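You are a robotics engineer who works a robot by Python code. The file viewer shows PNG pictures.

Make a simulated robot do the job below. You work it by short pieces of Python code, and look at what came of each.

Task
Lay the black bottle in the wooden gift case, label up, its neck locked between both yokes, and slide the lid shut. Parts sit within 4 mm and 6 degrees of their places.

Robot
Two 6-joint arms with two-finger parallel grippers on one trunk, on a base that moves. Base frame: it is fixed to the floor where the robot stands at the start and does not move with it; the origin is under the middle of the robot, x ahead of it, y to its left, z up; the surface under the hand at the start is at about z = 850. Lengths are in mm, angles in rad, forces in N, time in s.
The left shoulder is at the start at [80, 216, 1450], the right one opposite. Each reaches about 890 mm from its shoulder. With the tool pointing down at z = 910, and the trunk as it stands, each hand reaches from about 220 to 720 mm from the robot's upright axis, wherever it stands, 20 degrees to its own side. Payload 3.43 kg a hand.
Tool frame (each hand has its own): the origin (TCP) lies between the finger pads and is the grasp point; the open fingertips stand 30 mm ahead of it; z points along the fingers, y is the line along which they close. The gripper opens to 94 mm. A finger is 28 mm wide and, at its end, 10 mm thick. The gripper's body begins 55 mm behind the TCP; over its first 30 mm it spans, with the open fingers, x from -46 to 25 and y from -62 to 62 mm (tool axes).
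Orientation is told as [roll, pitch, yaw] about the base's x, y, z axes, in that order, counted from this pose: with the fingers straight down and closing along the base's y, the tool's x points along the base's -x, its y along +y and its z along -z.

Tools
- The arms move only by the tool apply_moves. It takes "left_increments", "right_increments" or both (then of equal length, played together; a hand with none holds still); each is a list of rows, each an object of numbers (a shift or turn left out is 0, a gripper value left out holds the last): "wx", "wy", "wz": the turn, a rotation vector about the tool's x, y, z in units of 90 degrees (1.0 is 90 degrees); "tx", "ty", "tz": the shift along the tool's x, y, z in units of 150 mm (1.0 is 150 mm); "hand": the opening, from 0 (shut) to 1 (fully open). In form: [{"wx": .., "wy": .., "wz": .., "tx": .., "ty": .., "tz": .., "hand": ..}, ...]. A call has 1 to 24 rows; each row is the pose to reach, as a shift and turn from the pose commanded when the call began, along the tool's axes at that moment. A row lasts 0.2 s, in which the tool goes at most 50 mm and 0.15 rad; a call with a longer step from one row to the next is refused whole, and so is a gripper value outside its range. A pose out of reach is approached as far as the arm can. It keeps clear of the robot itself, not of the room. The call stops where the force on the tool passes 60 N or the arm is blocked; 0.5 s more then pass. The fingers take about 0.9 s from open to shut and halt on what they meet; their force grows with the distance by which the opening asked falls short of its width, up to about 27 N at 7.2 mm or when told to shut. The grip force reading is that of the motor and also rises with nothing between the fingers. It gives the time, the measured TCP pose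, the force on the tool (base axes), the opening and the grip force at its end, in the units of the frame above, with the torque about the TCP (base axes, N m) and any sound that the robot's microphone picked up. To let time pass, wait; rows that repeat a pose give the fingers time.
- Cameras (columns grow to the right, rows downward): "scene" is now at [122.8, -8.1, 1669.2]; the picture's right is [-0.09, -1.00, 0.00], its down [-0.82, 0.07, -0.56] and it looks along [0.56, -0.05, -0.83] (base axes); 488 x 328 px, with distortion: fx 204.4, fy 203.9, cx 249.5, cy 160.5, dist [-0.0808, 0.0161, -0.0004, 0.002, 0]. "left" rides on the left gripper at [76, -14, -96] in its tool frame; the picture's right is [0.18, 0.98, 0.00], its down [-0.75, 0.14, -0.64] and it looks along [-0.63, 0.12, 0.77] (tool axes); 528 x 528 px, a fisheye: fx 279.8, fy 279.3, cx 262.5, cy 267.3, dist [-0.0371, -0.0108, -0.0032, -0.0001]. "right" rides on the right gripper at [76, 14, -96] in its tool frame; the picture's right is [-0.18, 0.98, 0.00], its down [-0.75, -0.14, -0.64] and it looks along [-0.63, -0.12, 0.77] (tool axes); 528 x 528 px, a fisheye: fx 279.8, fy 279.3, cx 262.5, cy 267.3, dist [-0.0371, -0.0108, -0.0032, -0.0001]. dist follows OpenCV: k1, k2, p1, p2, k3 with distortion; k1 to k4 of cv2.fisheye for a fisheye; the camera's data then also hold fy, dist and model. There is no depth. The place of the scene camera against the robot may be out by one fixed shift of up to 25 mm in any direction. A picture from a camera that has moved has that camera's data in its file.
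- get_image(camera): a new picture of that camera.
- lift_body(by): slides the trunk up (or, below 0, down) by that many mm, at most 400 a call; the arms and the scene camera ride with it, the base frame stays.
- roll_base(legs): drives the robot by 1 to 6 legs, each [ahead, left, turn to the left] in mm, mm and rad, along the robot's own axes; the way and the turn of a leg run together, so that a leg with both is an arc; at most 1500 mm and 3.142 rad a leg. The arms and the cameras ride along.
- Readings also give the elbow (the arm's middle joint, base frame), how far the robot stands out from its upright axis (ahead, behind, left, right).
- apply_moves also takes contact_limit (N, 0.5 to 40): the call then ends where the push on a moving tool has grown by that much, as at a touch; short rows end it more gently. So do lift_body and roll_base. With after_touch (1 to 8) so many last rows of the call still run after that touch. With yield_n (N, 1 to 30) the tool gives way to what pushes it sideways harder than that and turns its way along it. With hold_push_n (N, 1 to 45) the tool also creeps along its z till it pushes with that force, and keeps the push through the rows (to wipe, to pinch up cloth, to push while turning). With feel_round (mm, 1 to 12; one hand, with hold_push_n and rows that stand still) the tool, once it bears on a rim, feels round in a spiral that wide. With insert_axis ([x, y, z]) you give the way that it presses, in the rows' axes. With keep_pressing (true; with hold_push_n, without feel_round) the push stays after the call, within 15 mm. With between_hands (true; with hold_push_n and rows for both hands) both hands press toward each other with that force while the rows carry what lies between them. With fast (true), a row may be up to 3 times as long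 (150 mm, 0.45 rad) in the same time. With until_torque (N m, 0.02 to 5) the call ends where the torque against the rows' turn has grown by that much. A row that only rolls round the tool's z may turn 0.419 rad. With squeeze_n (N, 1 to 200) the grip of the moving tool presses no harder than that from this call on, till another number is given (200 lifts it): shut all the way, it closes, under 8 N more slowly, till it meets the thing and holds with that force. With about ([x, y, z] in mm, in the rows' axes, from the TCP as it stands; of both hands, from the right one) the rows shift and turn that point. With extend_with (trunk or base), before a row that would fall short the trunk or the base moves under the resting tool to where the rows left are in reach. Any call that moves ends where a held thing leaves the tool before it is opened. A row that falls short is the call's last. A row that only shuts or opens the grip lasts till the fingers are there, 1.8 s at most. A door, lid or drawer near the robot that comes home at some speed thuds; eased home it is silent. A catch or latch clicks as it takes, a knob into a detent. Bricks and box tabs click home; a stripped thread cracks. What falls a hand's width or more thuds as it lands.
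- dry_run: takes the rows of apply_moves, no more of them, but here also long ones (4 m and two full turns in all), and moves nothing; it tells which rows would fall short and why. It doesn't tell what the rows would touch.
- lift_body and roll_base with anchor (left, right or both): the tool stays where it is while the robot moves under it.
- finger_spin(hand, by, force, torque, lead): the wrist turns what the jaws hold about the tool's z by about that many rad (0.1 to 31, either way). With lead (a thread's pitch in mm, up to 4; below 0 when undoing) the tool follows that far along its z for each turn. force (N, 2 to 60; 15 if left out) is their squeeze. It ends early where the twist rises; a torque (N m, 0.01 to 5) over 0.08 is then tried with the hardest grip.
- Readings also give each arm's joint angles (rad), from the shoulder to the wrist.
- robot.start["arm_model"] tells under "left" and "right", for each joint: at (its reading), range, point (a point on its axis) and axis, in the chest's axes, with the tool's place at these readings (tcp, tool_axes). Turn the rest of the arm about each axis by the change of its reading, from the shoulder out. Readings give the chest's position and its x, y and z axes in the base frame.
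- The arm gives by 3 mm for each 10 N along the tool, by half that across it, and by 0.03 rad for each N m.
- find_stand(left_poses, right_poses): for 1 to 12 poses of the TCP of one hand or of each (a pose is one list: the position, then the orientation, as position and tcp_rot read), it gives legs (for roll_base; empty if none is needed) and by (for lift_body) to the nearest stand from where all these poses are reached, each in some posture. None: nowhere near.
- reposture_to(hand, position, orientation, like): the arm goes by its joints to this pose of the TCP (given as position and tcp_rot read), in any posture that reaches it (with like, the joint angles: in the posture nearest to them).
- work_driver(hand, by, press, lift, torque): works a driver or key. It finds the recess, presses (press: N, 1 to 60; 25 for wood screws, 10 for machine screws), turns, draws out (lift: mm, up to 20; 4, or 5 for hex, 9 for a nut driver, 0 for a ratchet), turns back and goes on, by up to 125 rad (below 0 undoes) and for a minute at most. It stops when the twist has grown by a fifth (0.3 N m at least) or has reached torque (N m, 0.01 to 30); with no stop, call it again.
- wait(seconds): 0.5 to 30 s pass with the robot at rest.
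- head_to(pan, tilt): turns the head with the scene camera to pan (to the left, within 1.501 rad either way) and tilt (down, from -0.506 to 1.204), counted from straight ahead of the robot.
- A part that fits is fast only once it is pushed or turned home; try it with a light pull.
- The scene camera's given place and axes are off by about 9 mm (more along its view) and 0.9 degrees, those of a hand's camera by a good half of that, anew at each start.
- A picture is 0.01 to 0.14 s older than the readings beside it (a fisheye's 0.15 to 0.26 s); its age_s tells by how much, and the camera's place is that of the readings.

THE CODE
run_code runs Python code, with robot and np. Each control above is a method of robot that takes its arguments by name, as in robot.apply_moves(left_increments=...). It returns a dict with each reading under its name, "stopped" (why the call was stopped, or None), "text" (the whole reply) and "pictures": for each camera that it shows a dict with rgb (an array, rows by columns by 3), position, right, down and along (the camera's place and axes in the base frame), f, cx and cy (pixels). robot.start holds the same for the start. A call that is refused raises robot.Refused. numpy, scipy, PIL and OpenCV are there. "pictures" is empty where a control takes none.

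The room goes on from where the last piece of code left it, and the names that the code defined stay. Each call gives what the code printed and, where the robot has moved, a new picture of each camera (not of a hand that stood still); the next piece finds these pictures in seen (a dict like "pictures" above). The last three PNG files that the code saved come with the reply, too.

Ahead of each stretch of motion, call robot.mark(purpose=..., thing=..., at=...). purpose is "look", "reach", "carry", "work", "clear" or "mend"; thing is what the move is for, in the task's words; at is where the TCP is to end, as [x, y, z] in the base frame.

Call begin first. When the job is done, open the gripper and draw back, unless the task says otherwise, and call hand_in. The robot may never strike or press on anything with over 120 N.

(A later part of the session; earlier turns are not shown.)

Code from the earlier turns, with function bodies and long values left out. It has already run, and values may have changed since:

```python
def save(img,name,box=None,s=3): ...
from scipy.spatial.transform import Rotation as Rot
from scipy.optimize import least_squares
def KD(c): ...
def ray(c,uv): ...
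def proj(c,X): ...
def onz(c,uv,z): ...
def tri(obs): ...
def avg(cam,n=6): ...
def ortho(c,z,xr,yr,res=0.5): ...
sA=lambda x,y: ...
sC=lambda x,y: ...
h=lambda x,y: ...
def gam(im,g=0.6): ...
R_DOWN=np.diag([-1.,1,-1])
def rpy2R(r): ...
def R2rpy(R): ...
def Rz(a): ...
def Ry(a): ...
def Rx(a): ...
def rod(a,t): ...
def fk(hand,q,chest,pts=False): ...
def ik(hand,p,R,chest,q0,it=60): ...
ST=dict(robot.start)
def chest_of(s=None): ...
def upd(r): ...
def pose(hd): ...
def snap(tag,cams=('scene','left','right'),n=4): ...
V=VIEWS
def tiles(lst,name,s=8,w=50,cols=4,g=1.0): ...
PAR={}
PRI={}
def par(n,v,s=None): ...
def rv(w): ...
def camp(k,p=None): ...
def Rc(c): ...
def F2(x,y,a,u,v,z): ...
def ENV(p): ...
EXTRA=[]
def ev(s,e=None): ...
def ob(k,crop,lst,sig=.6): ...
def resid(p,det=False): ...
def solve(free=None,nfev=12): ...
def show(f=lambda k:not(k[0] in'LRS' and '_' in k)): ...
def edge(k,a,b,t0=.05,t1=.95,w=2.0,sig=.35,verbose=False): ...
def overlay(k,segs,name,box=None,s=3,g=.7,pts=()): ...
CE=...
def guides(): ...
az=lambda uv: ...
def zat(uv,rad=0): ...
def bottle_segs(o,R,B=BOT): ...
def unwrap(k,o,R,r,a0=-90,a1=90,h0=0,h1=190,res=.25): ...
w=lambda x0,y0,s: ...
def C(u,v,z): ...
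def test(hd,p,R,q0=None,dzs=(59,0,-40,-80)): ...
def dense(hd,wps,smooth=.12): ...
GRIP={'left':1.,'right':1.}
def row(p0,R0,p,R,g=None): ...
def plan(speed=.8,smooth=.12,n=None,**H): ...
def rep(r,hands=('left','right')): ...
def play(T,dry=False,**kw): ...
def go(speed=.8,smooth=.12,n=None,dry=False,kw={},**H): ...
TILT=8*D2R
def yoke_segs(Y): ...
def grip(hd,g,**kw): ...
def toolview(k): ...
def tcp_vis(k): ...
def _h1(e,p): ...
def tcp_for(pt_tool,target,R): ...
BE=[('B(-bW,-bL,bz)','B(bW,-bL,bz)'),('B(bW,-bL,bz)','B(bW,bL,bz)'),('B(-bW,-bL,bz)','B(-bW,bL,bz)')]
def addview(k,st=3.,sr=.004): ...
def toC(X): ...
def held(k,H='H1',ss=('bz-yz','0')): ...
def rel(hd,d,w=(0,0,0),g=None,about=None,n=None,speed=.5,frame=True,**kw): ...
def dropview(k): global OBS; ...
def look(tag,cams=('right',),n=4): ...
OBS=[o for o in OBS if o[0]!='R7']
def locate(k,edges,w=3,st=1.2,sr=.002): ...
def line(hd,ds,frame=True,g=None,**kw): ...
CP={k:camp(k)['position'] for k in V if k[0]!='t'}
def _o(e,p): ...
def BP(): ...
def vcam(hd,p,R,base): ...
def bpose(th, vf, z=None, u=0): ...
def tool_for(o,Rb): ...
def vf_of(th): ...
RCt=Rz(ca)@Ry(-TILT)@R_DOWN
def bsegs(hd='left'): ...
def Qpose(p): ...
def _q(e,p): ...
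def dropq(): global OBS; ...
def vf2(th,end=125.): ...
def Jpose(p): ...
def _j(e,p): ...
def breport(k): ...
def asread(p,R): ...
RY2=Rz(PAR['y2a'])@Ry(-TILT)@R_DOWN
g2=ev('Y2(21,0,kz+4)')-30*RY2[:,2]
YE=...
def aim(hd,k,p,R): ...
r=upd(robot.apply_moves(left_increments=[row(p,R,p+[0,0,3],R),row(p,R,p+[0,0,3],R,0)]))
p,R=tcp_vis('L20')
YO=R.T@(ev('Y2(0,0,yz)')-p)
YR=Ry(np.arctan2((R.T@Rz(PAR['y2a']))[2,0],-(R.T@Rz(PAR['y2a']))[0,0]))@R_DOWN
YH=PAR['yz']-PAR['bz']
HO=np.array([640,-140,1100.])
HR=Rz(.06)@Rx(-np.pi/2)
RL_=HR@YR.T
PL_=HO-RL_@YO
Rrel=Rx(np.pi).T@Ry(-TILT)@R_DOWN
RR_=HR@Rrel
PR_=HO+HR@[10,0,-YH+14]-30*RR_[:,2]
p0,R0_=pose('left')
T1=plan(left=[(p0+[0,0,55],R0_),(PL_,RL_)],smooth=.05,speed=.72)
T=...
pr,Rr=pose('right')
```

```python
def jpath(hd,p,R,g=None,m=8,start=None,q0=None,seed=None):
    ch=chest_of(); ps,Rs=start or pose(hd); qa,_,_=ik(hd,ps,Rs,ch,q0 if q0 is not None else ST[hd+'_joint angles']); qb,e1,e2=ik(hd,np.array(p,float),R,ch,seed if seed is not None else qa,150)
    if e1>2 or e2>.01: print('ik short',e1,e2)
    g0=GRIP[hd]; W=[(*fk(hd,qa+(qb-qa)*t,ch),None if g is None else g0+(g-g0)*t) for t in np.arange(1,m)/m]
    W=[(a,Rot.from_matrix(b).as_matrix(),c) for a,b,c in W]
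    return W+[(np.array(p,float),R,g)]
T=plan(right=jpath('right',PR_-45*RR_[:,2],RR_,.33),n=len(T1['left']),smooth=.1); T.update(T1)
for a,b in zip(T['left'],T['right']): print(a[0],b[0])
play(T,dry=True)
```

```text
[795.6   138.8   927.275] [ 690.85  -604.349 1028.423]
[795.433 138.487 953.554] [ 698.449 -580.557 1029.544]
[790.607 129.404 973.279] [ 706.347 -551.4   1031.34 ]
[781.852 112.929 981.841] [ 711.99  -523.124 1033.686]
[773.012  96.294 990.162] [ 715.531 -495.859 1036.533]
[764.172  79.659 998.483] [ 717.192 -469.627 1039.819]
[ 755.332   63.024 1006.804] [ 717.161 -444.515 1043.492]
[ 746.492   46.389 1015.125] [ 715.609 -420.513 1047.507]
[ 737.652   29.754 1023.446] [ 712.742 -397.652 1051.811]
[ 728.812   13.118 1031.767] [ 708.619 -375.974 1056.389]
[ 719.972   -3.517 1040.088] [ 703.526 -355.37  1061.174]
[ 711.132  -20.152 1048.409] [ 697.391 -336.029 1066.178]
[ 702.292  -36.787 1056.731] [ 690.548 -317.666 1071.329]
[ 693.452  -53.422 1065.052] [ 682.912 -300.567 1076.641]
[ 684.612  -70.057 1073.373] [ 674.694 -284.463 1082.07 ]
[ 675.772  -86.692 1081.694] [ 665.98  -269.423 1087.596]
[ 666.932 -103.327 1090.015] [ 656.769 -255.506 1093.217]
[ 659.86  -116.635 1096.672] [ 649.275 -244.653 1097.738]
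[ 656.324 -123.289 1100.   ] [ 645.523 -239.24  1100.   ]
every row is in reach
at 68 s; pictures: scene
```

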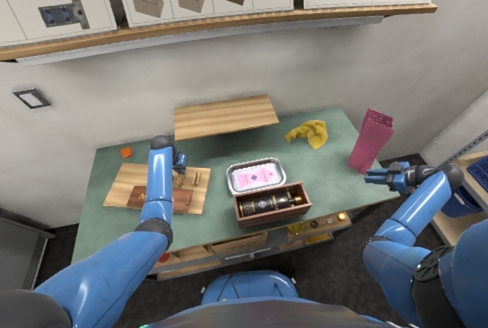

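```python
robot.mark(purpose='carry',thing='upper yoke',at=[float(x) for x in PL_])
r=play(T); look(21,('left','right'))
def ybox(o,R):
    W,Tk=PAR['yW'],PAR['yT']; f=lambda a,n,s:o+R@[a,n,s]; S=[]
    for n in(-Tk,Tk): S+=[(f(-W,n,0),f(W,n,0)),(f(-W,n,-YH),f(W,n,-YH)),(f(-W,n,0),f(-W,n,-YH)),(f(W,n,0),f(W,n,-YH))]
    return S+[(f(a,-Tk,s),f(a,Tk,s)) for a in(-W,W) for s in(0,-YH)]
p,R=pose('left')
overlay('R21',ybox(p+R@YO,R@YR),'a.png',(170,60,350,240),6,.8)
overlay(toolview('L21'),ybox(YO,YR),'b.png',(190,30,370,230),6,.8)
```

```text
t 72.0 stopped: None | chest z 1449.6
  right [645.1, -240.2, 1100.5] [1.566, 0.002, -0.076] F [0.0, 1.4, 0.0] T [-0.01, 0.0, -0.02] gap 29.5 gf 0.0
  left [655.8, -122.8, 1100.8] [-1.571, 0.001, 0.205] F [-0.2, 0.9, 0.4] T [0.01, -0.01, 0.04] gap 7.3 gf 26.5
  >> left joints allow a turn about the tool's z of: [3.142, -2.793]
  >> right joints allow a turn about the tool's z of: [2.793, -3.142]
  err right [-0.423 -0.96   0.5  ] [-0.005  0.002  0.004]
  err left [-0.524  0.489  0.8  ] [-0.     0.001  0.003]
at 72 s; pictures: scene, right, left, a.png, b.png
```

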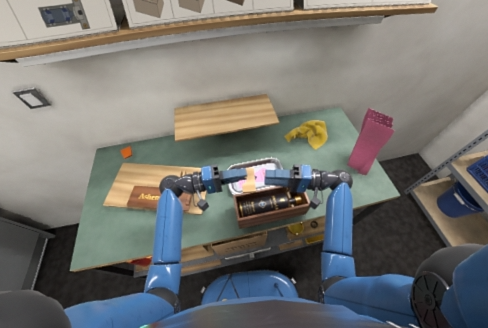

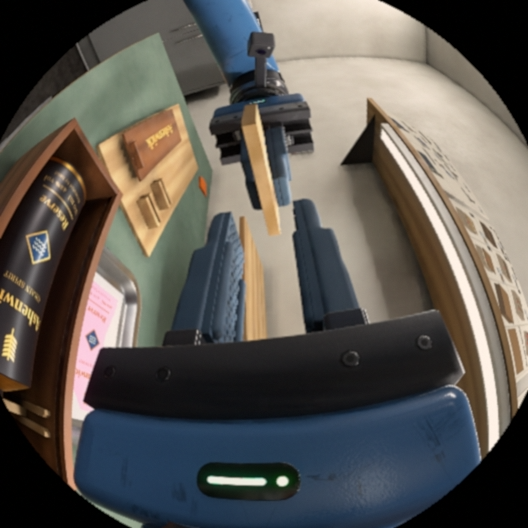

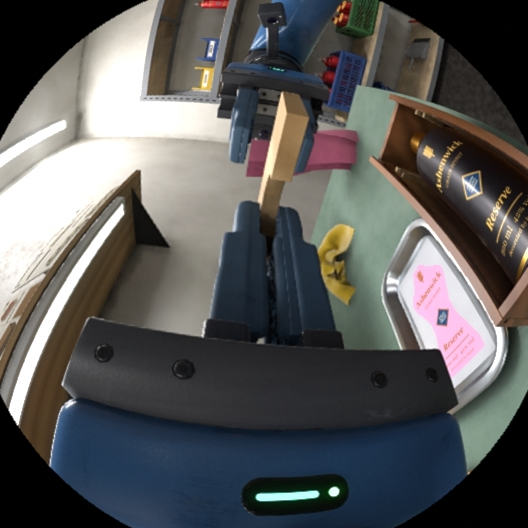

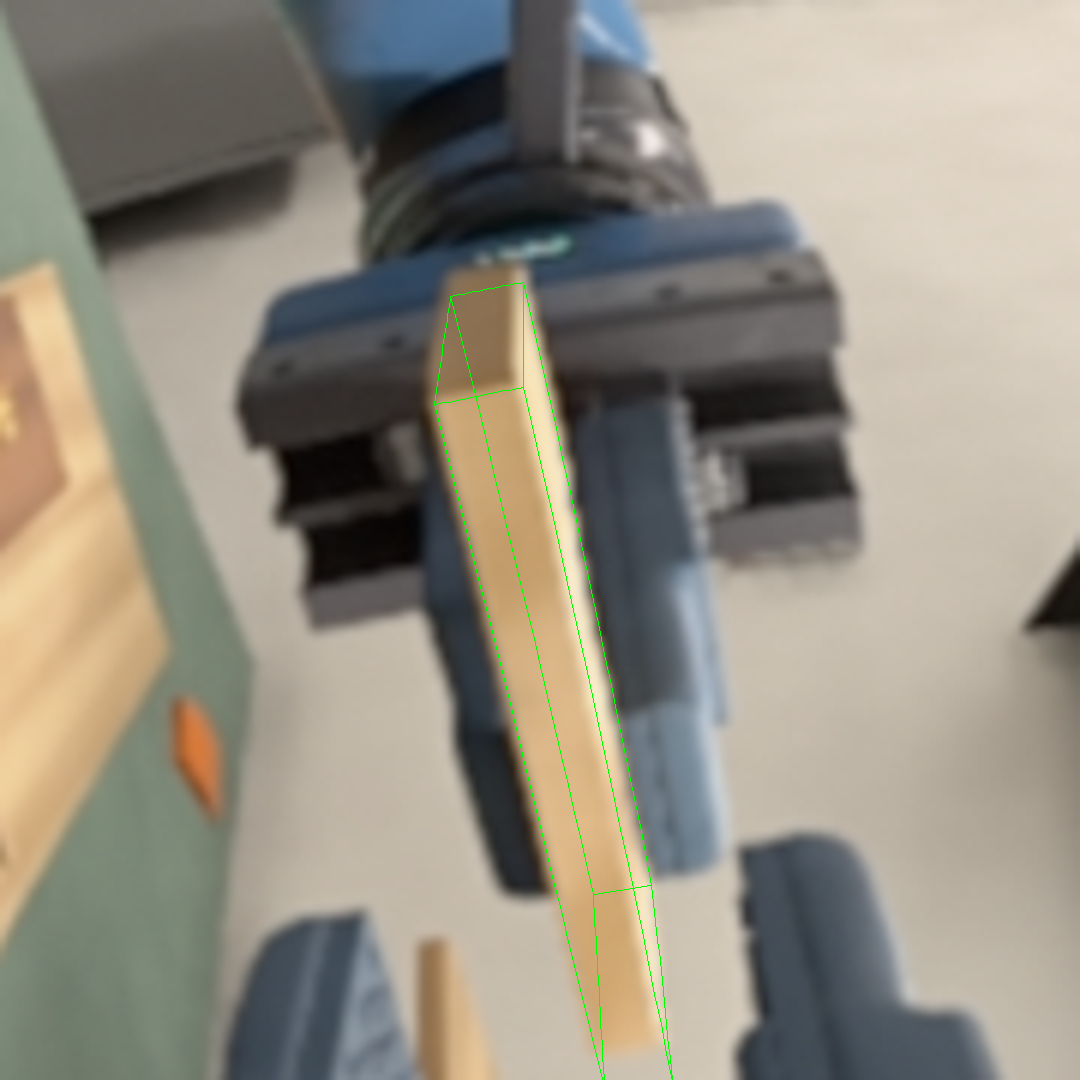

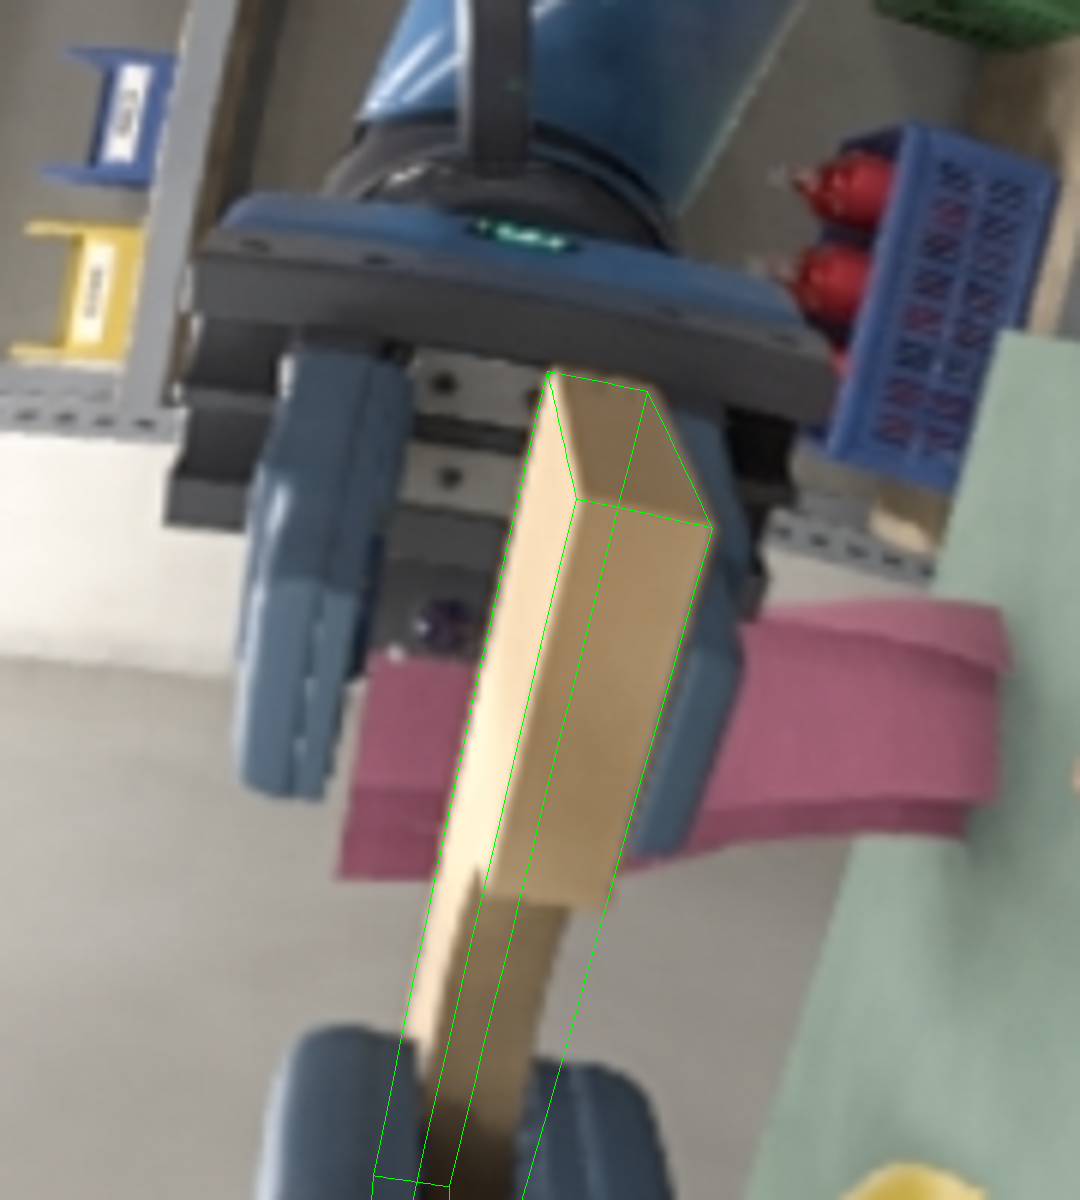

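```python
pr,Rr=pose('right'); o=Rr.T@(p+R@(YO+YR@[0,0,-YH])-pr); RH=Rr.T@R@YR@Rx(np.pi); print(o,RH)
par('h2x',o[0],4); par('h2y',o[1],3); par('h2z',o[2],2); par('h2p',np.arctan2(-RH[2,0],-RH[0,0]),.006)
def _h2(e,p):
    Rh=Ry(-p['h2p'])@R_DOWN; e['H2']=lambda a,n,s:np.array([p['h2x'],p['h2y'],p['h2z']])+Rh@[a,n,s]
EXTRA.append(_h2); toolview('R21')
ob('tR21',(170,60,6),[('H2(-yW,-yT,0)',430,396),('H2(-yW,yT,0)',519,379),('H2(yW,-yT,0)',593,1058),('H2(yW,yT,0)',661,1047),('H2(-yW,-yT,bz-yz)',450,273),('H2(-yW,yT,bz-yz)',523,259)],.5)
solve(lambda n:n.startswith('h2')); show(lambda n:n.startswith('h2')); print([np.round(d,1) for k,ex,d in resid(PAR,True) if k=='tR21'])
d=ev('H2(10,0,-13)')-[0,0,31]; print(d)
robot.mark(purpose='reach',thing='upper yoke',at=[float(x) for x in pr+Rr@d])
r=go(right=[(pr+Rr@d,Rr,.22)],speed=.45)
look(22,('right',))
OBS=[o for o in OBS if o[0]!='tR21']
for n,x in zip(('h2x','h2y','h2z'),d): par(n,PAR[n]-x,1.5)
par('h2p',PAR['h2p'],.004)
HS2=[('H2(-yW,-yT,0)','H2(yW,-yT,0)'),('H2(-yW,yT,0)','H2(yW,yT,0)'),('H2(-yW,-yT,0)','H2(-yW,yT,0)'),('H2(yW,-yT,0)','H2(yW,yT,0)'),('H2(-yW,-yT,bz-yz)','H2(-yW,yT,bz-yz)'),('H2(-yW,yT,bz-yz)','H2(yW,yT,bz-yz)')]
overlay(toolview('R22'),HS2,'a.png',(190,100,340,310),5.5,.8)
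```

```text
[ 7.705  0.553 61.29 ] [[-0.99  -0.    -0.138]
 [ 0.001  1.    -0.006]
 [ 0.138 -0.006 -0.99 ]]
cost 263.9932923503655 n 7378
h2x=8.9(0.3)  h2y=0.2(0.2)  h2z=65.7(0.8)  h2p=-0.1513(0.0054)
[array([ 0.2, -1.6]), array([-0.1, -1.7]), array([1. , 0.2]), array([0.7, 0.3]), array([-0.7,  1.3]), array([-1.1,  1.3])]
[ 0.937  0.234 49.059]
t 73.7 stopped: None | chest z 1449.6
  right [647.0, -191.0, 1100.4] [1.573, 0.002, -0.08] F [-0.6, 0.1, 0.0] T [0.01, -0.01, -0.02] gap 20.4 gf 0.0
  >> right joints allow a turn about the tool's z of: [2.793, -3.142]
  err right [-0.891  0.111  0.102] [ 0.007  0.001 -0.004]
at 74 s; pictures: scene, right, a.png
```

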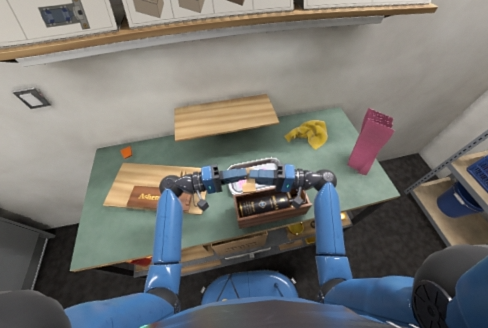

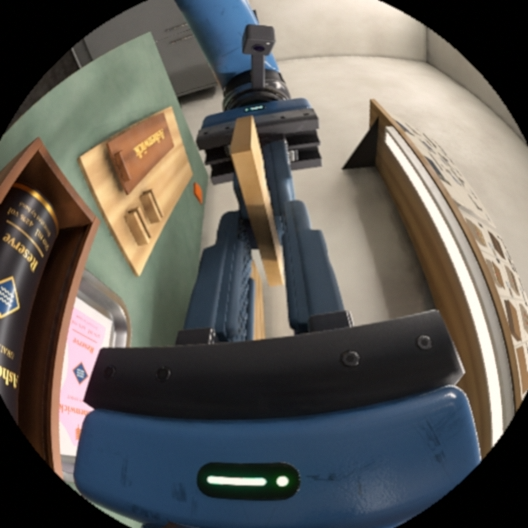

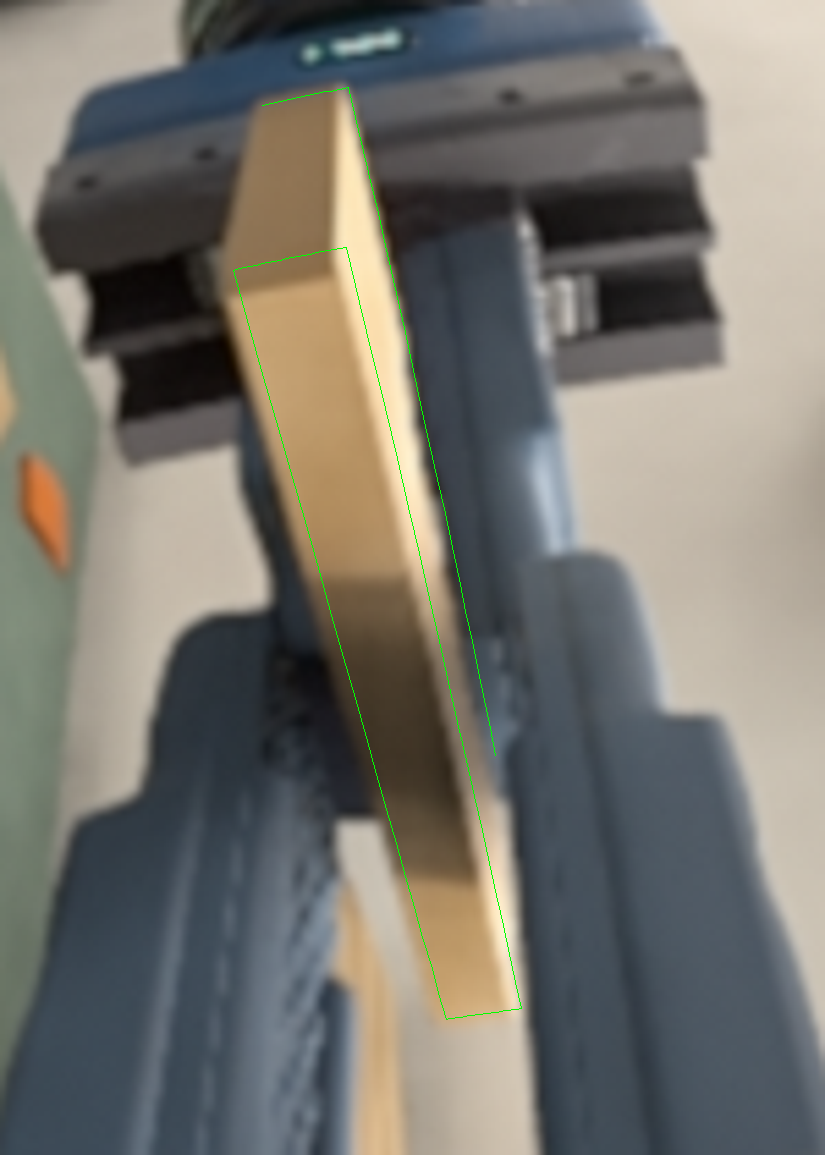

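```python
c=camp('tR22'); w1=w(170,60,6); w2=w(190,100,5.5)
U1=np.array([w1(*x) for x in[(430,396),(519,379),(593,1058),(661,1047),(450,273),(523,259)]])
U2=np.array([w2(*x) for x in[(219,296),(334,271),(443,1030),(519,1018),(254,101),(342,83)]])
def mdl(x,dd,fix):
    Rh=Ry(-x[3])@R_DOWN; Wf=x[4]; W=PAR['yW']; Tk=4
    X=np.array([[-Wf,-Tk,0],[-Wf,Tk,0],[Wf,-Tk,0],[Wf,Tk,0],[-W,-Tk,-x[5]],[-W,Tk,-x[5]]])@Rh.T+x[:3]+dd; return proj(c,X)
for sW,sH,sp in((.05,.1,.1),(5,.1,.1),(.05,10,.1),(5,.1,.005)):
    f=lambda x:np.r_[(mdl(x,d+x[6:9],0)-U1).ravel()/.4,(mdl(x,0,0)-U2).ravel()/.4,(x[4]-PAR['yW'])/sW,(x[5]-YH)/sH,(x[3]+.14)/sp,x[6:9]/.7]
    s=least_squares(f,[8,0,15,-.14,42.6,39,0,0,0]); print(s.x,s.cost)
save(gam(V['R22']['rgb'],.8),'a.png',(215,105,285,175),14)
snap(22,('left',)); save(gam(V['L22']['rgb'],.8),'b.png',(230,70,330,220),7)
```

```text
[ 7.897 -0.406 13.427 -0.19  42.555 39.157  0.041  0.599  1.249] 26.44596275449526
[ 8.616 -0.422 12.852 -0.165 41.471 39.147  0.108  0.653  0.701] 23.99599862823875
[ 6.93  -0.833 15.451 -0.169 42.564 43.353  0.304  0.731  1.358] 19.53739703416806
[ 9.214 -0.434 12.383 -0.144 40.617 39.147  0.167  0.697  0.244] 25.960026065106934
at 74 s; pictures: a.png, b.png
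```

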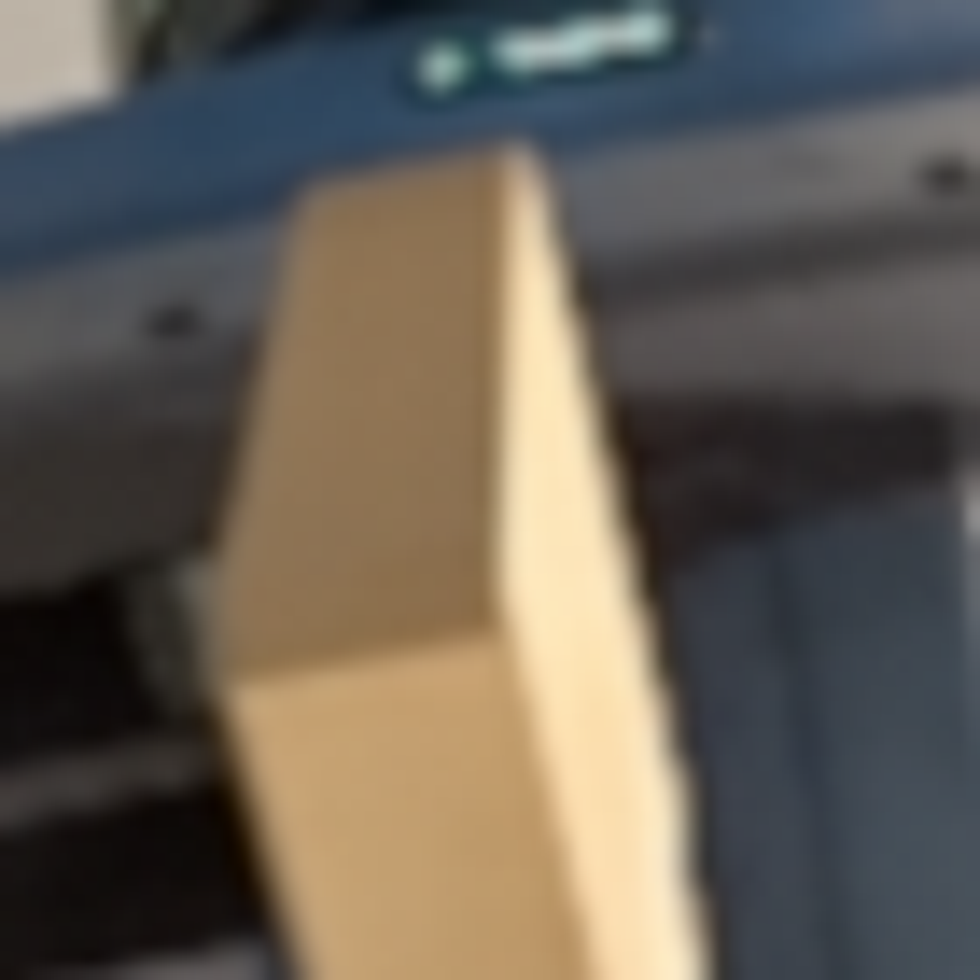

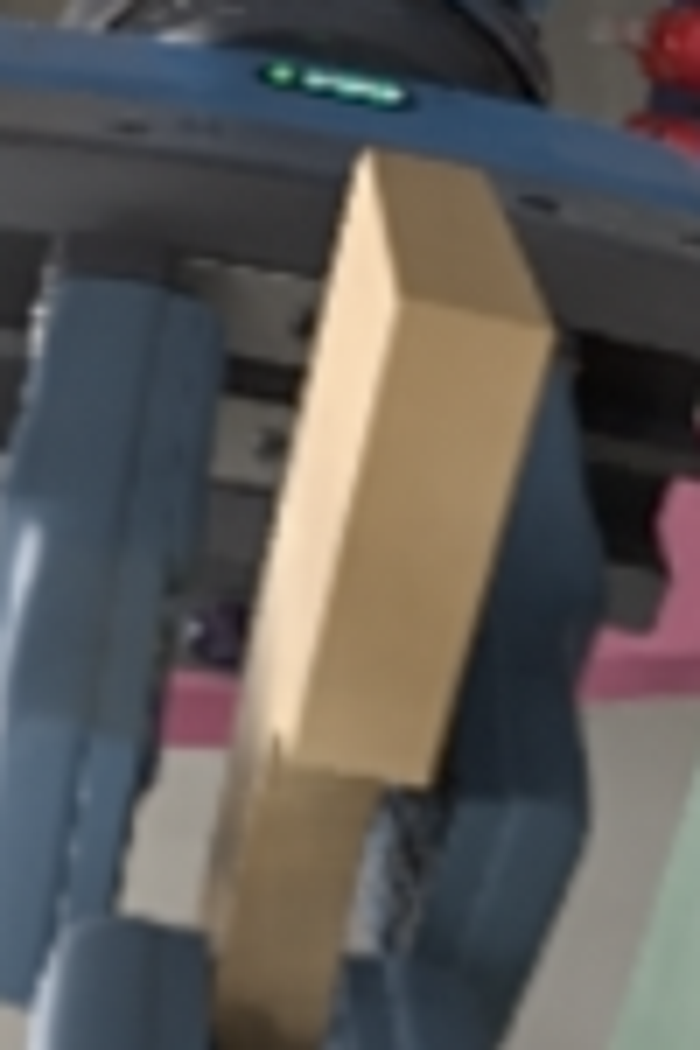

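```python
pr,Rr=pose('right'); tg=pr+Rr@[0,.1,-4]
r=upd(robot.apply_moves(right_increments=[row(pr,Rr,tg,Rr),row(pr,Rr,tg,Rr,0)])); GRIP['right']=0; rep(r)
if 5<ST['right_finger_gap']<9:
    r=grip('left',.25)
snap(23,('right',))
par('yF',40.4,1); par('h2x',9.2,2); par('h2y',-.5,1); par('h2z',16.4,2); par('h2p',-.141,.004)
HS2=[('H2(-yF,-yT,0)','H2(yF,-yT,0)'),('H2(-yF,yT,0)','H2(yF,yT,0)'),('H2(-yF,-yT,0)','H2(-yF,yT,0)'),('H2(yF,-yT,0)','H2(yF,yT,0)'),('H2(-yW,-yT,bz-yz)','H2(-yW,yT,bz-yz)'),('H2(-yW,yT,bz-yz)','H2(yW,yT,bz-yz)')]
overlay(toolview('R23'),HS2,'a.png',(190,100,340,310),5.5,.8)
```

```text
t 75.0 stopped: None | chest z 1449.6
  left [656.0, -122.6, 1100.6] [-1.571, 0.0, 0.205] F [0.9, 1.4, 0.3] T [0.02, -0.01, -0.04] gap 7.3 gf 26.8
  right [648.8, -193.8, 1100.3] [1.573, 0.002, -0.08] F [-0.4, 0.0, -0.9] T [0.0, -0.03, 0.01] gap 7.0 gf 27.6
  >> right joints allow a turn about the tool's z of: [2.793, -3.142]
t 75.8 stopped: None | chest z 1449.6
  left [656.2, -122.5, 1100.3] [-1.57, 0.0, 0.205] F [-0.3, 0.0, 0.1] T [0.01, -0.01, 0.03] gap 23.4 gf 0.1
  >> left_mean force: [0.03, -0.24, -0.02]
  >> right_mean force: [-0.1, -0.13, 0.28]
  >> left joints allow a turn about the tool's z of: [3.142, -2.793]
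at 76 s; pictures: scene, right, left, a.png
```

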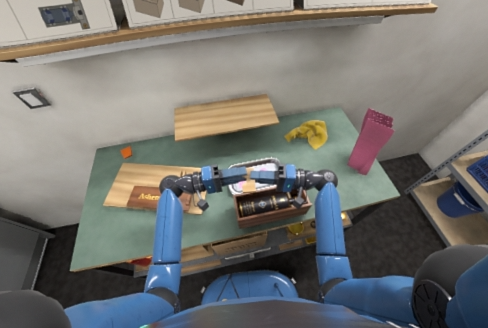

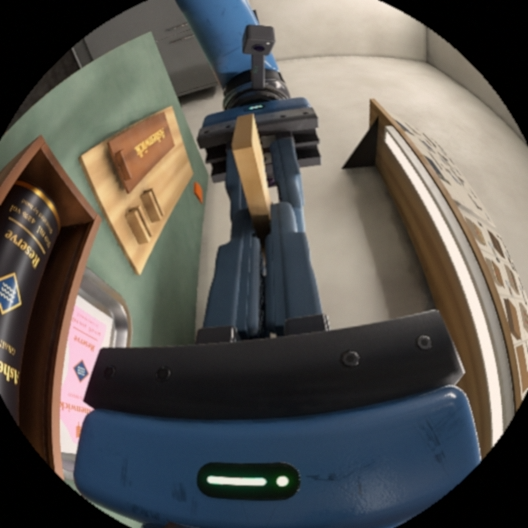

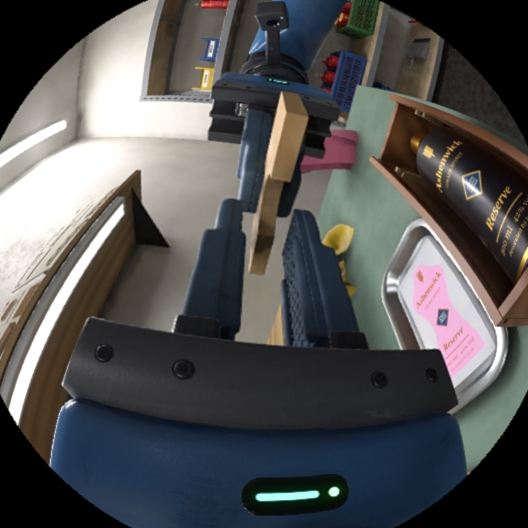

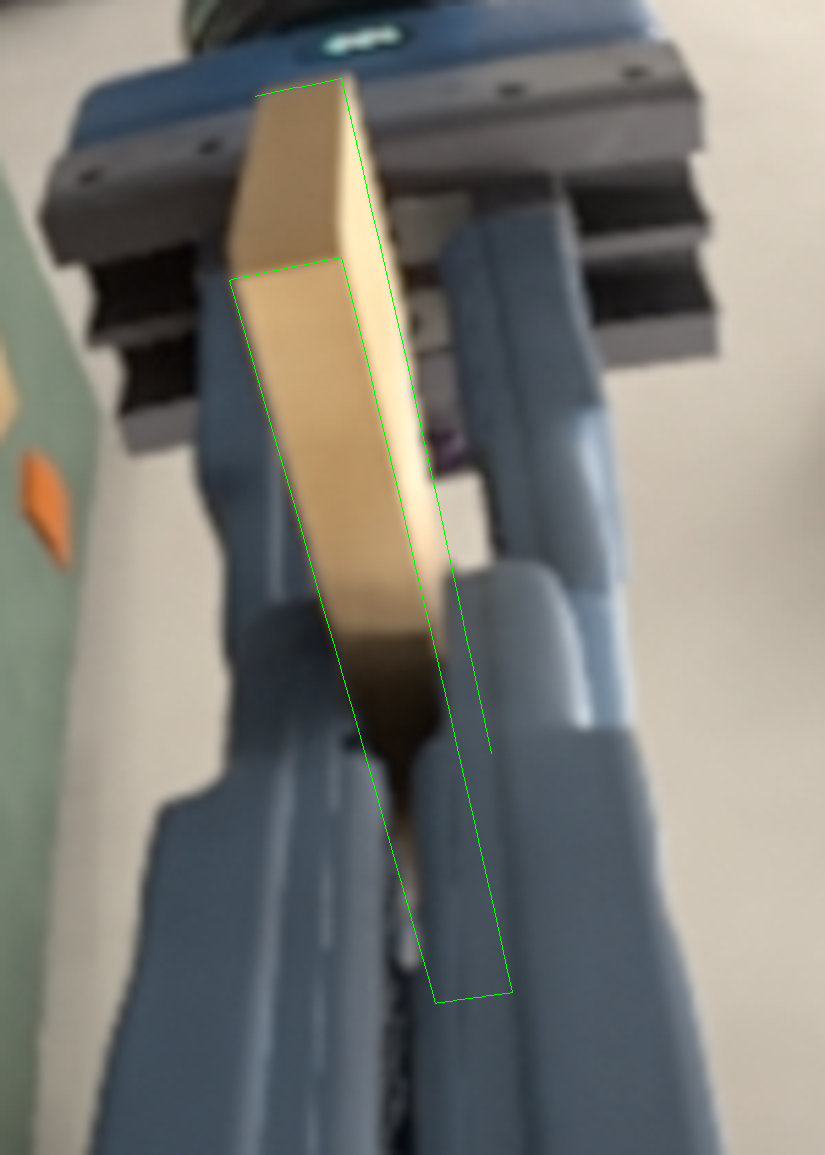

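```python
for sg_,(a,b) in zip([HS2[i] for i in(0,1,2,4)],[(.03,.35),(.03,.35),(.2,.8),(.2,.8)]): edge('tR23',*sg_,a,b,w=2,verbose=True)
PRI['h2z']=(16.6,1); solve(lambda n:n.startswith('h2') or n=='yF'); show(lambda n:n.startswith('h2') or n=='yF')
RC2=Rz(PAR['ca'])@Ry(PAR['h2p'])@R_DOWN
pre=tcp_for(ev('H2(0,0,bz-yz)'),C(0,PAR['gv'],PAR['cz']+6),RC2); print(pre)
pr,Rr=pose('right'); s1=(pr-30*HR[:,2],Rr)
T=plan(right=[s1]+jpath('right',pre+[0,0,6],RC2,start=s1)+[(pre,RC2)],smooth=.08,speed=.7)
for a in T['right']: print(toC(a[0]),toC(a[0]+a[1]@ev('H2(0,0,bz-yz)')))
play(T,dry=True)
```

```text
tR23 H2(-yF,-yT,0) H2(yF,-yT,0) 50 / 53 -0.61 0.14
tR23 H2(-yF,yT,0) H2(yF,yT,0) 54 / 54 -0.41 0.1
tR23 H2(-yF,-yT,0) H2(-yF,yT,0) 12 / 12 0.01 0.03
tR23 H2(-yW,-yT,bz-yz) H2(-yW,yT,bz-yz) 9 / 9 -0.71 0.03
cost 243.06059439734304 n 7491
h2x=9.5(0.2)  h2y=-0.4(0.1)  h2z=16.8(0.8)  h2p=-0.1411(0.0039)  yF=39.9(0.2)
[ 658.905 -324.807 1016.13 ]
[  22.902   36.192 1099.726] [  24.399   93.738 1099.199]
[  20.255   22.83  1095.797] [  21.35    80.336 1093.388]
[  18.643   22.493 1085.695] [  18.71    79.604 1078.457]
[  17.485   25.436 1074.414] [  16.435   81.588 1061.77 ]
[  16.391   26.354 1063.451] [  14.312   81.007 1045.487]
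[  15.356   25.934 1052.85 ] [  12.33    78.566 1029.725]
[  14.466   23.509 1043.051] [  10.611   73.615 1014.971]
[  13.683   19.721 1033.912] [   9.099   66.824 1001.135]
[  13.062   14.2   1025.951] [  7.877  57.849 988.777]
[  12.563    7.356 1019.   ] [  6.88   47.138 977.78 ]
[  12.177   -0.908 1013.535] [  6.115  34.633 968.656]
[  11.864  -10.334 1009.424] [  5.516  20.637 961.315]
[  11.547  -20.85  1007.068] [  5.006   5.273 956.188]
[  11.182  -32.25  1006.342] [  4.509 -11.201 953.177]
[  10.624  -44.376 1007.597] [  3.868 -28.561 952.659]
[   9.821  -57.016 1010.645] [  2.994 -46.542 954.452]
[   8.585  -69.854 1015.461] [  1.676 -64.704 958.542]
[   7.523  -79.219 1017.145] [  0.52  -77.914 960.02 ]
[   7.058  -83.268 1016.13 ] [  0.    -83.624 958.998]
every row is in reach
at 76 s; pictures: scene
```

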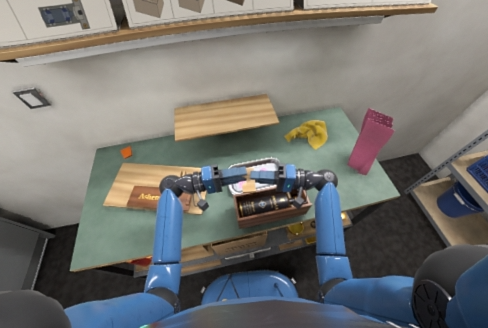

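```python
T=plan(right=[s1,(pre,RC2)],smooth=.08,speed=.7)
q=ST['right_joint angles']
for a in T['right']:
    q,e1,e2=ik('right',a[0],a[1],chest_of(),q); print(toC(a[0]),toC(a[0]+a[1]@ev('H2(0,0,bz-yz)')),round(q[5],3),round(e1,1))
play(T,dry=True)
```

```text
[  22.953   35.792 1100.101] [  24.495   93.336 1099.576] -1.596 0.0
[  20.448   19.049 1098.386] [  21.847   76.551 1096.019] -1.653 0.0
[  19.14     9.681 1093.921] [  20.147   66.794 1086.776] -1.699 0.0
[  18.33     3.472 1088.822] [  18.86    59.656 1076.285] -1.737 0.0
[  17.536   -2.636 1083.703] [  17.557   52.1   1065.87 ] -1.774 0.0
[  16.742   -8.745 1078.584] [  16.229   44.042 1055.621] -1.809 0.0
[  15.949  -14.853 1073.465] [  14.881   35.502 1045.585] -1.842 0.0
[  15.155  -20.962 1068.346] [  13.519   26.5   1035.807] -1.874 0.0
[  14.361  -27.07  1063.226] [  12.147   17.063 1026.33 ] -1.902 0.0
[  13.567  -33.179 1058.107] [  10.771    7.223 1017.194] -1.928 0.0
[  12.773  -39.287 1052.988] [   9.396   -2.987 1008.436] -1.951 0.0
[  11.979  -45.395 1047.869] [   8.027  -13.529 1000.089] -1.969 0.0
[  11.186  -51.504 1042.75 ] [  6.671 -24.362 992.184] -1.983 0.0
[  10.392  -57.612 1037.631] [  5.331 -35.442 984.745] -1.992 0.0
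[   9.598  -63.721 1032.512] [  4.014 -46.725 977.794] -1.996 0.0
[   8.804  -69.829 1027.392] [  2.723 -58.162 971.349] -1.995 0.0
[   8.01   -75.938 1022.273] [  1.464 -69.705 965.42 ] -1.987 0.0
[   7.375  -80.825 1018.178] [  0.482 -78.981 961.054] -1.978 0.0
[   7.058  -83.268 1016.13 ] [  0.    -83.624 958.998] -1.972 0.0
every row is in reach
at 76 s; pictures: scene
```

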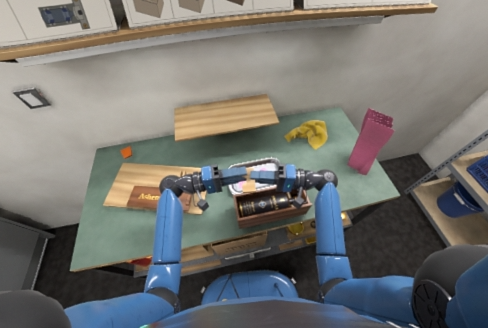

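```python
seat2=tcp_for(ev('H2(0,0,bz-yz)'),C(0,PAR['gv'],PAR['yz']),RC2)
robot.mark(purpose='carry',thing='upper yoke',at=[float(x) for x in seat2])
r=play(T); look(24,('right','left'))
overlay('R24',list(CE.values())+guides(),'a.png',(110,50,528,280),3,.7)
overlay('L24',list(CE.values())+guides(),'b.png',(320,60,480,220),6,.7)
```

```text
t 80.1 stopped: None | chest z 1449.6
  right [658.4, -324.1, 1016.5] [-0.004, -0.142, 0.206] F [0.1, 0.4, 0.1] T [-0.03, -0.03, -0.05] gap 6.9 gf 27.6
  >> right joints allow a turn about the tool's z of: [2.967, -2.793]
  err right [-0.505  0.707  0.37 ] [-0.004 -0.002 -0.006]
at 81 s; pictures: scene, right, a.png, b.png
```

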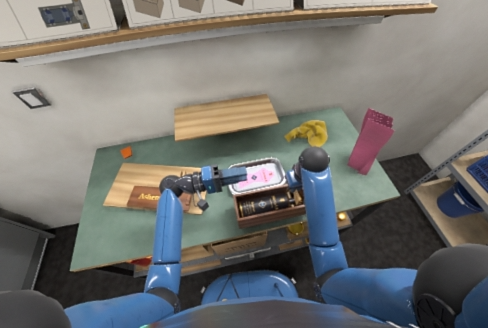

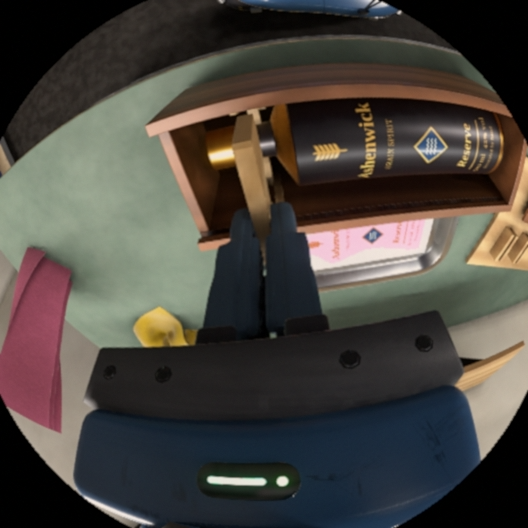

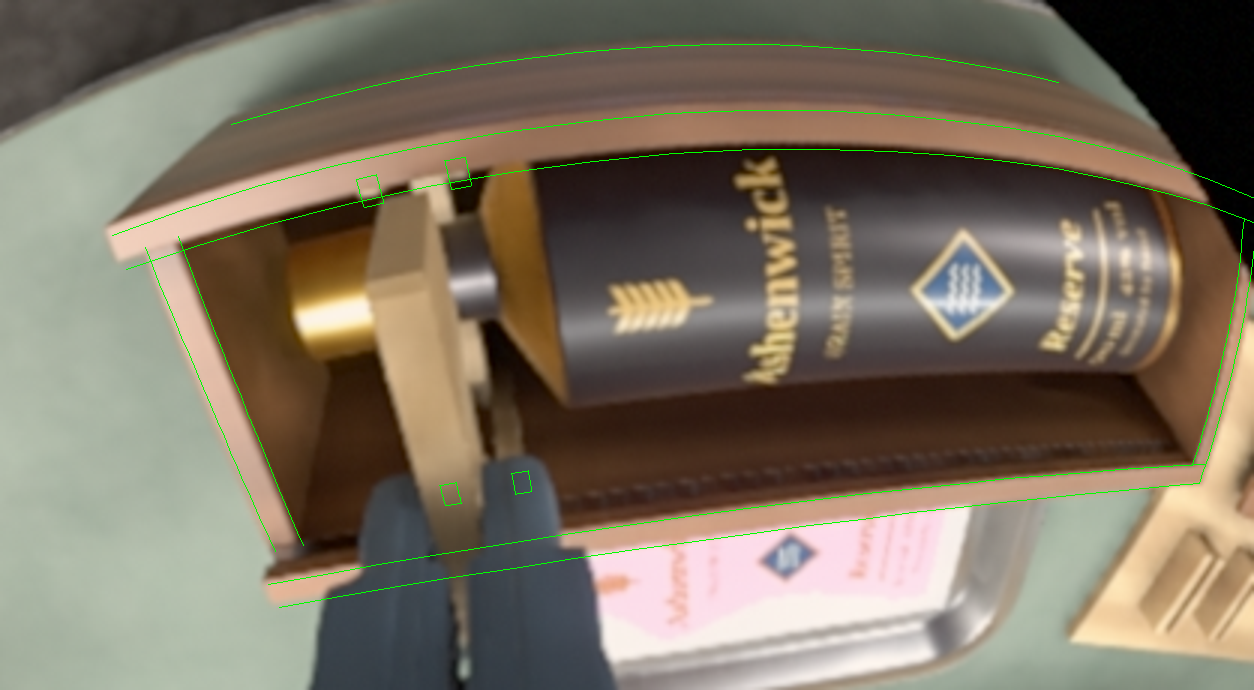

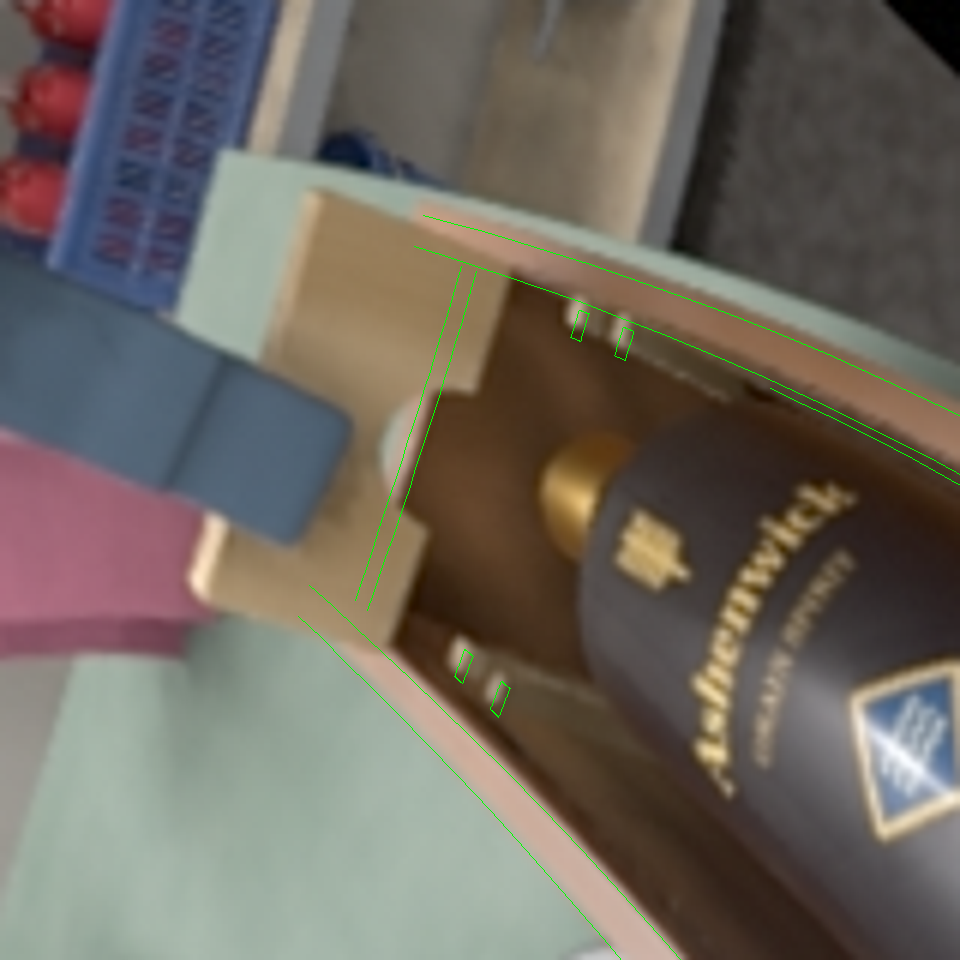

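```python
addview('R24',2,.003); addview('L24',2,.003)
ob('R24',(110,50,3),[('C(-cW,-cL,cz)',105,229),('C(-cwi,-cL,cz)',120,263),('C(cwi,-cL,cz)',263,581),('C(cW,-cL,cz)',274,604)],1.2)
ob('L24',(320,60,6),[('C(-cwi+gd/2,gv+gg+gw/2,gz)',622,331),('C(-cwi+gd/2,gv-gg-gw/2,gz)',577,312),('C(cwi-gd/2,gv+gg+gw/2,gz)',497,691),('C(cwi-gd/2,gv-gg-gw/2,gz)',460,657)],.8)
solve(lambda n:n[:4] in('R24_','L24_'))
locate('R24',[('no',.02,.8),('ni',.05,.14),('ni',.35,.75),('fi',.02,.1),('fi',.31,.9),('fo',.33,.7),('li',.4,.92),('ro',.1,.92),('ri',.1,.92),('nb',.05,.9)],w=2,st=2,sr=.003)
locate('L24',[('no',.1,.8),('ni',.32,.8),('fi',.25,.9),('fo',.2,.9),('li',.55,.9)],w=2.5,st=2,sr=.003)
held('R24','H2'); print(PAR['cwi'],PAR['cz'],PAR['yW'])
p,R=tcp_vis('R24'); S=[(p+R@ev(a),p+R@ev(b),(255,0,0)) for a,b in HS2+[('H2(yW,yT,0)','H2(yW,yT,bz-yz)'),('H2(-yW,yT,0)','H2(-yW,yT,bz-yz)')]]
overlay('L24',list(CE.values())+guides()+S,'b.png',(345,80,445,185),10,.7)
overlay('R24',list(CE.values())+guides()+S,'a.png',(200,90,290,160),12,.7)
CP['R24']=camp('R24')['position']
for n,v,s in(('qu',0,3),('qv',126,5),('qz',897.5,1),('qth',0,.004),('ql',0,.02),('qr',0,.1)): par(n,v,s)
par('oh6',75,10)
ob('R24',(110,50,3),[('Q(0,oR,oh1)',712,301),('Q(0,oR,oh2)',608,309),('Q(0,oR,oh3)',911,291),('Q(0,oR,oh6)',1016,289)],.7)
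ob('L17',(100,0,3.5),[('Q(0,oR,oh1)',642,246),('Q(0,oR,oh2)',616,372)],.7)
for s in(1,-1):
    if toC(ev(f"QS('R24',{s},oR,10)"))[0]>0: edge('R24',f"QS('R24',{s},oR,20)",f"QS('R24',{s},oR,180)",w=2.5,verbose=True)
    edge('L17',f"QS('L17',{s},orc,ohn+2)",f"QS('L17',{s},orc,oht-3)",w=3,verbose=True)
solve(lambda n:n[0]=='q' or n=='oh6'); show(lambda n:n[0]=='q'); print([(ex,np.round(d,1)) for k,ex,d in resid(PAR,True) if ex[0]=='Q'])
```

```text
cost 244.3508126105205 n 7507
cost 250.68306356605592 n 8088
cost 250.7217803255073 n 8088
R24_t0=1.8(0.3)  R24_r0=-0.0017(0.0021)  R24_t1=0.9(0.5)  R24_r1=0.0002(0.0015)  R24_t2=-0.9(0.3)  R24_r2=0.0041(0.0012)
[[0.21, -0.47], [-0.09, -0.16], [-0.36, 0.06], [-0.34, 0.01], [-0.21, 0.14], [0.16, 0.08], [0.0, 0.08], [-0.03, 0.15], [-0.03, 0.11], [-0.14, 0.31], [0.16, 0.22], [0.08, 0.34]]
cost 253.74329027170614 n 8414
cost 254.104029137484 n 8419
L24_t0=0.6(0.5)  L24_r0=0.0001(0.0022)  L24_t1=-1.0(0.3)  L24_r1=-0.0000(0.0028)  L24_t2=-2.1(0.6)  L24_r2=0.0062(0.0015)
[[-0.03, 0.01], [0.07, 0.19], [-0.01, -0.53], [0.1, -0.31], [-0.13, 0.25], [0.01, 0.18], [0.12, 0.17], [-0.11, 0.14], [0.0, 0.1]]
bz-yz [array([-41.8  , -83.488, 958.542]), array([ 43.333, -83.44 , 958.489])]
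0 [array([-41.776, -83.4  , 997.664]), array([ 43.357, -83.352, 997.611])]
tool rot vs case [-0.002 -0.14   0.001]
42.59266889830254 952.9982544045663 42.566565899459995
L17 QS('L17',1,orc,ohn+2) QS('L17',1,orc,oht-3) 17 / 17 2.38 0.17
R24 QS('R24',-1,oR,20) QS('R24',-1,oR,180) 74 / 80 0.99 0.09
L17 QS('L17',-1,orc,ohn+2) QS('L17',-1,orc,oht-3) 17 / 17 1.25 0.12
cost 260.4110161835219 n 8539
qu=-2.0(0.6)  qv=125.8(0.3)  qz=898.4(0.7)  qth=0.0035(0.0032)  ql=0.0022(0.0026)  qr=0.0359(0.0064)
[('Q(0,oR,oh1)', array([-0.3, -0.5])), ('Q(0,oR,oh2)', array([-0.6, -0.7])), ('Q(0,oR,oh1)', array([-0.8,  0.1])), ('Q(0,oR,oh2)', array([0.2, 1.2])), ('Q(0,oR,oh3)', array([-0.5, -0.2])), ('Q(0,oR,oh6)', array([-0. ,  0.9])), ("QS('L17',1,orc,ohn+2)-QS('L17',1,orc,oht-3)", array([0.4, 0.2])), ("QS('R24',-1,oR,20)-QS('R24',-1,oR,180)", array([0. , 0.2])), ("QS('L17',-1,orc,ohn+2)-QS('L17',-1,orc,oht-3)", array([-0.4,  0.1]))]
at 81 s; pictures: b.png, a.png
```

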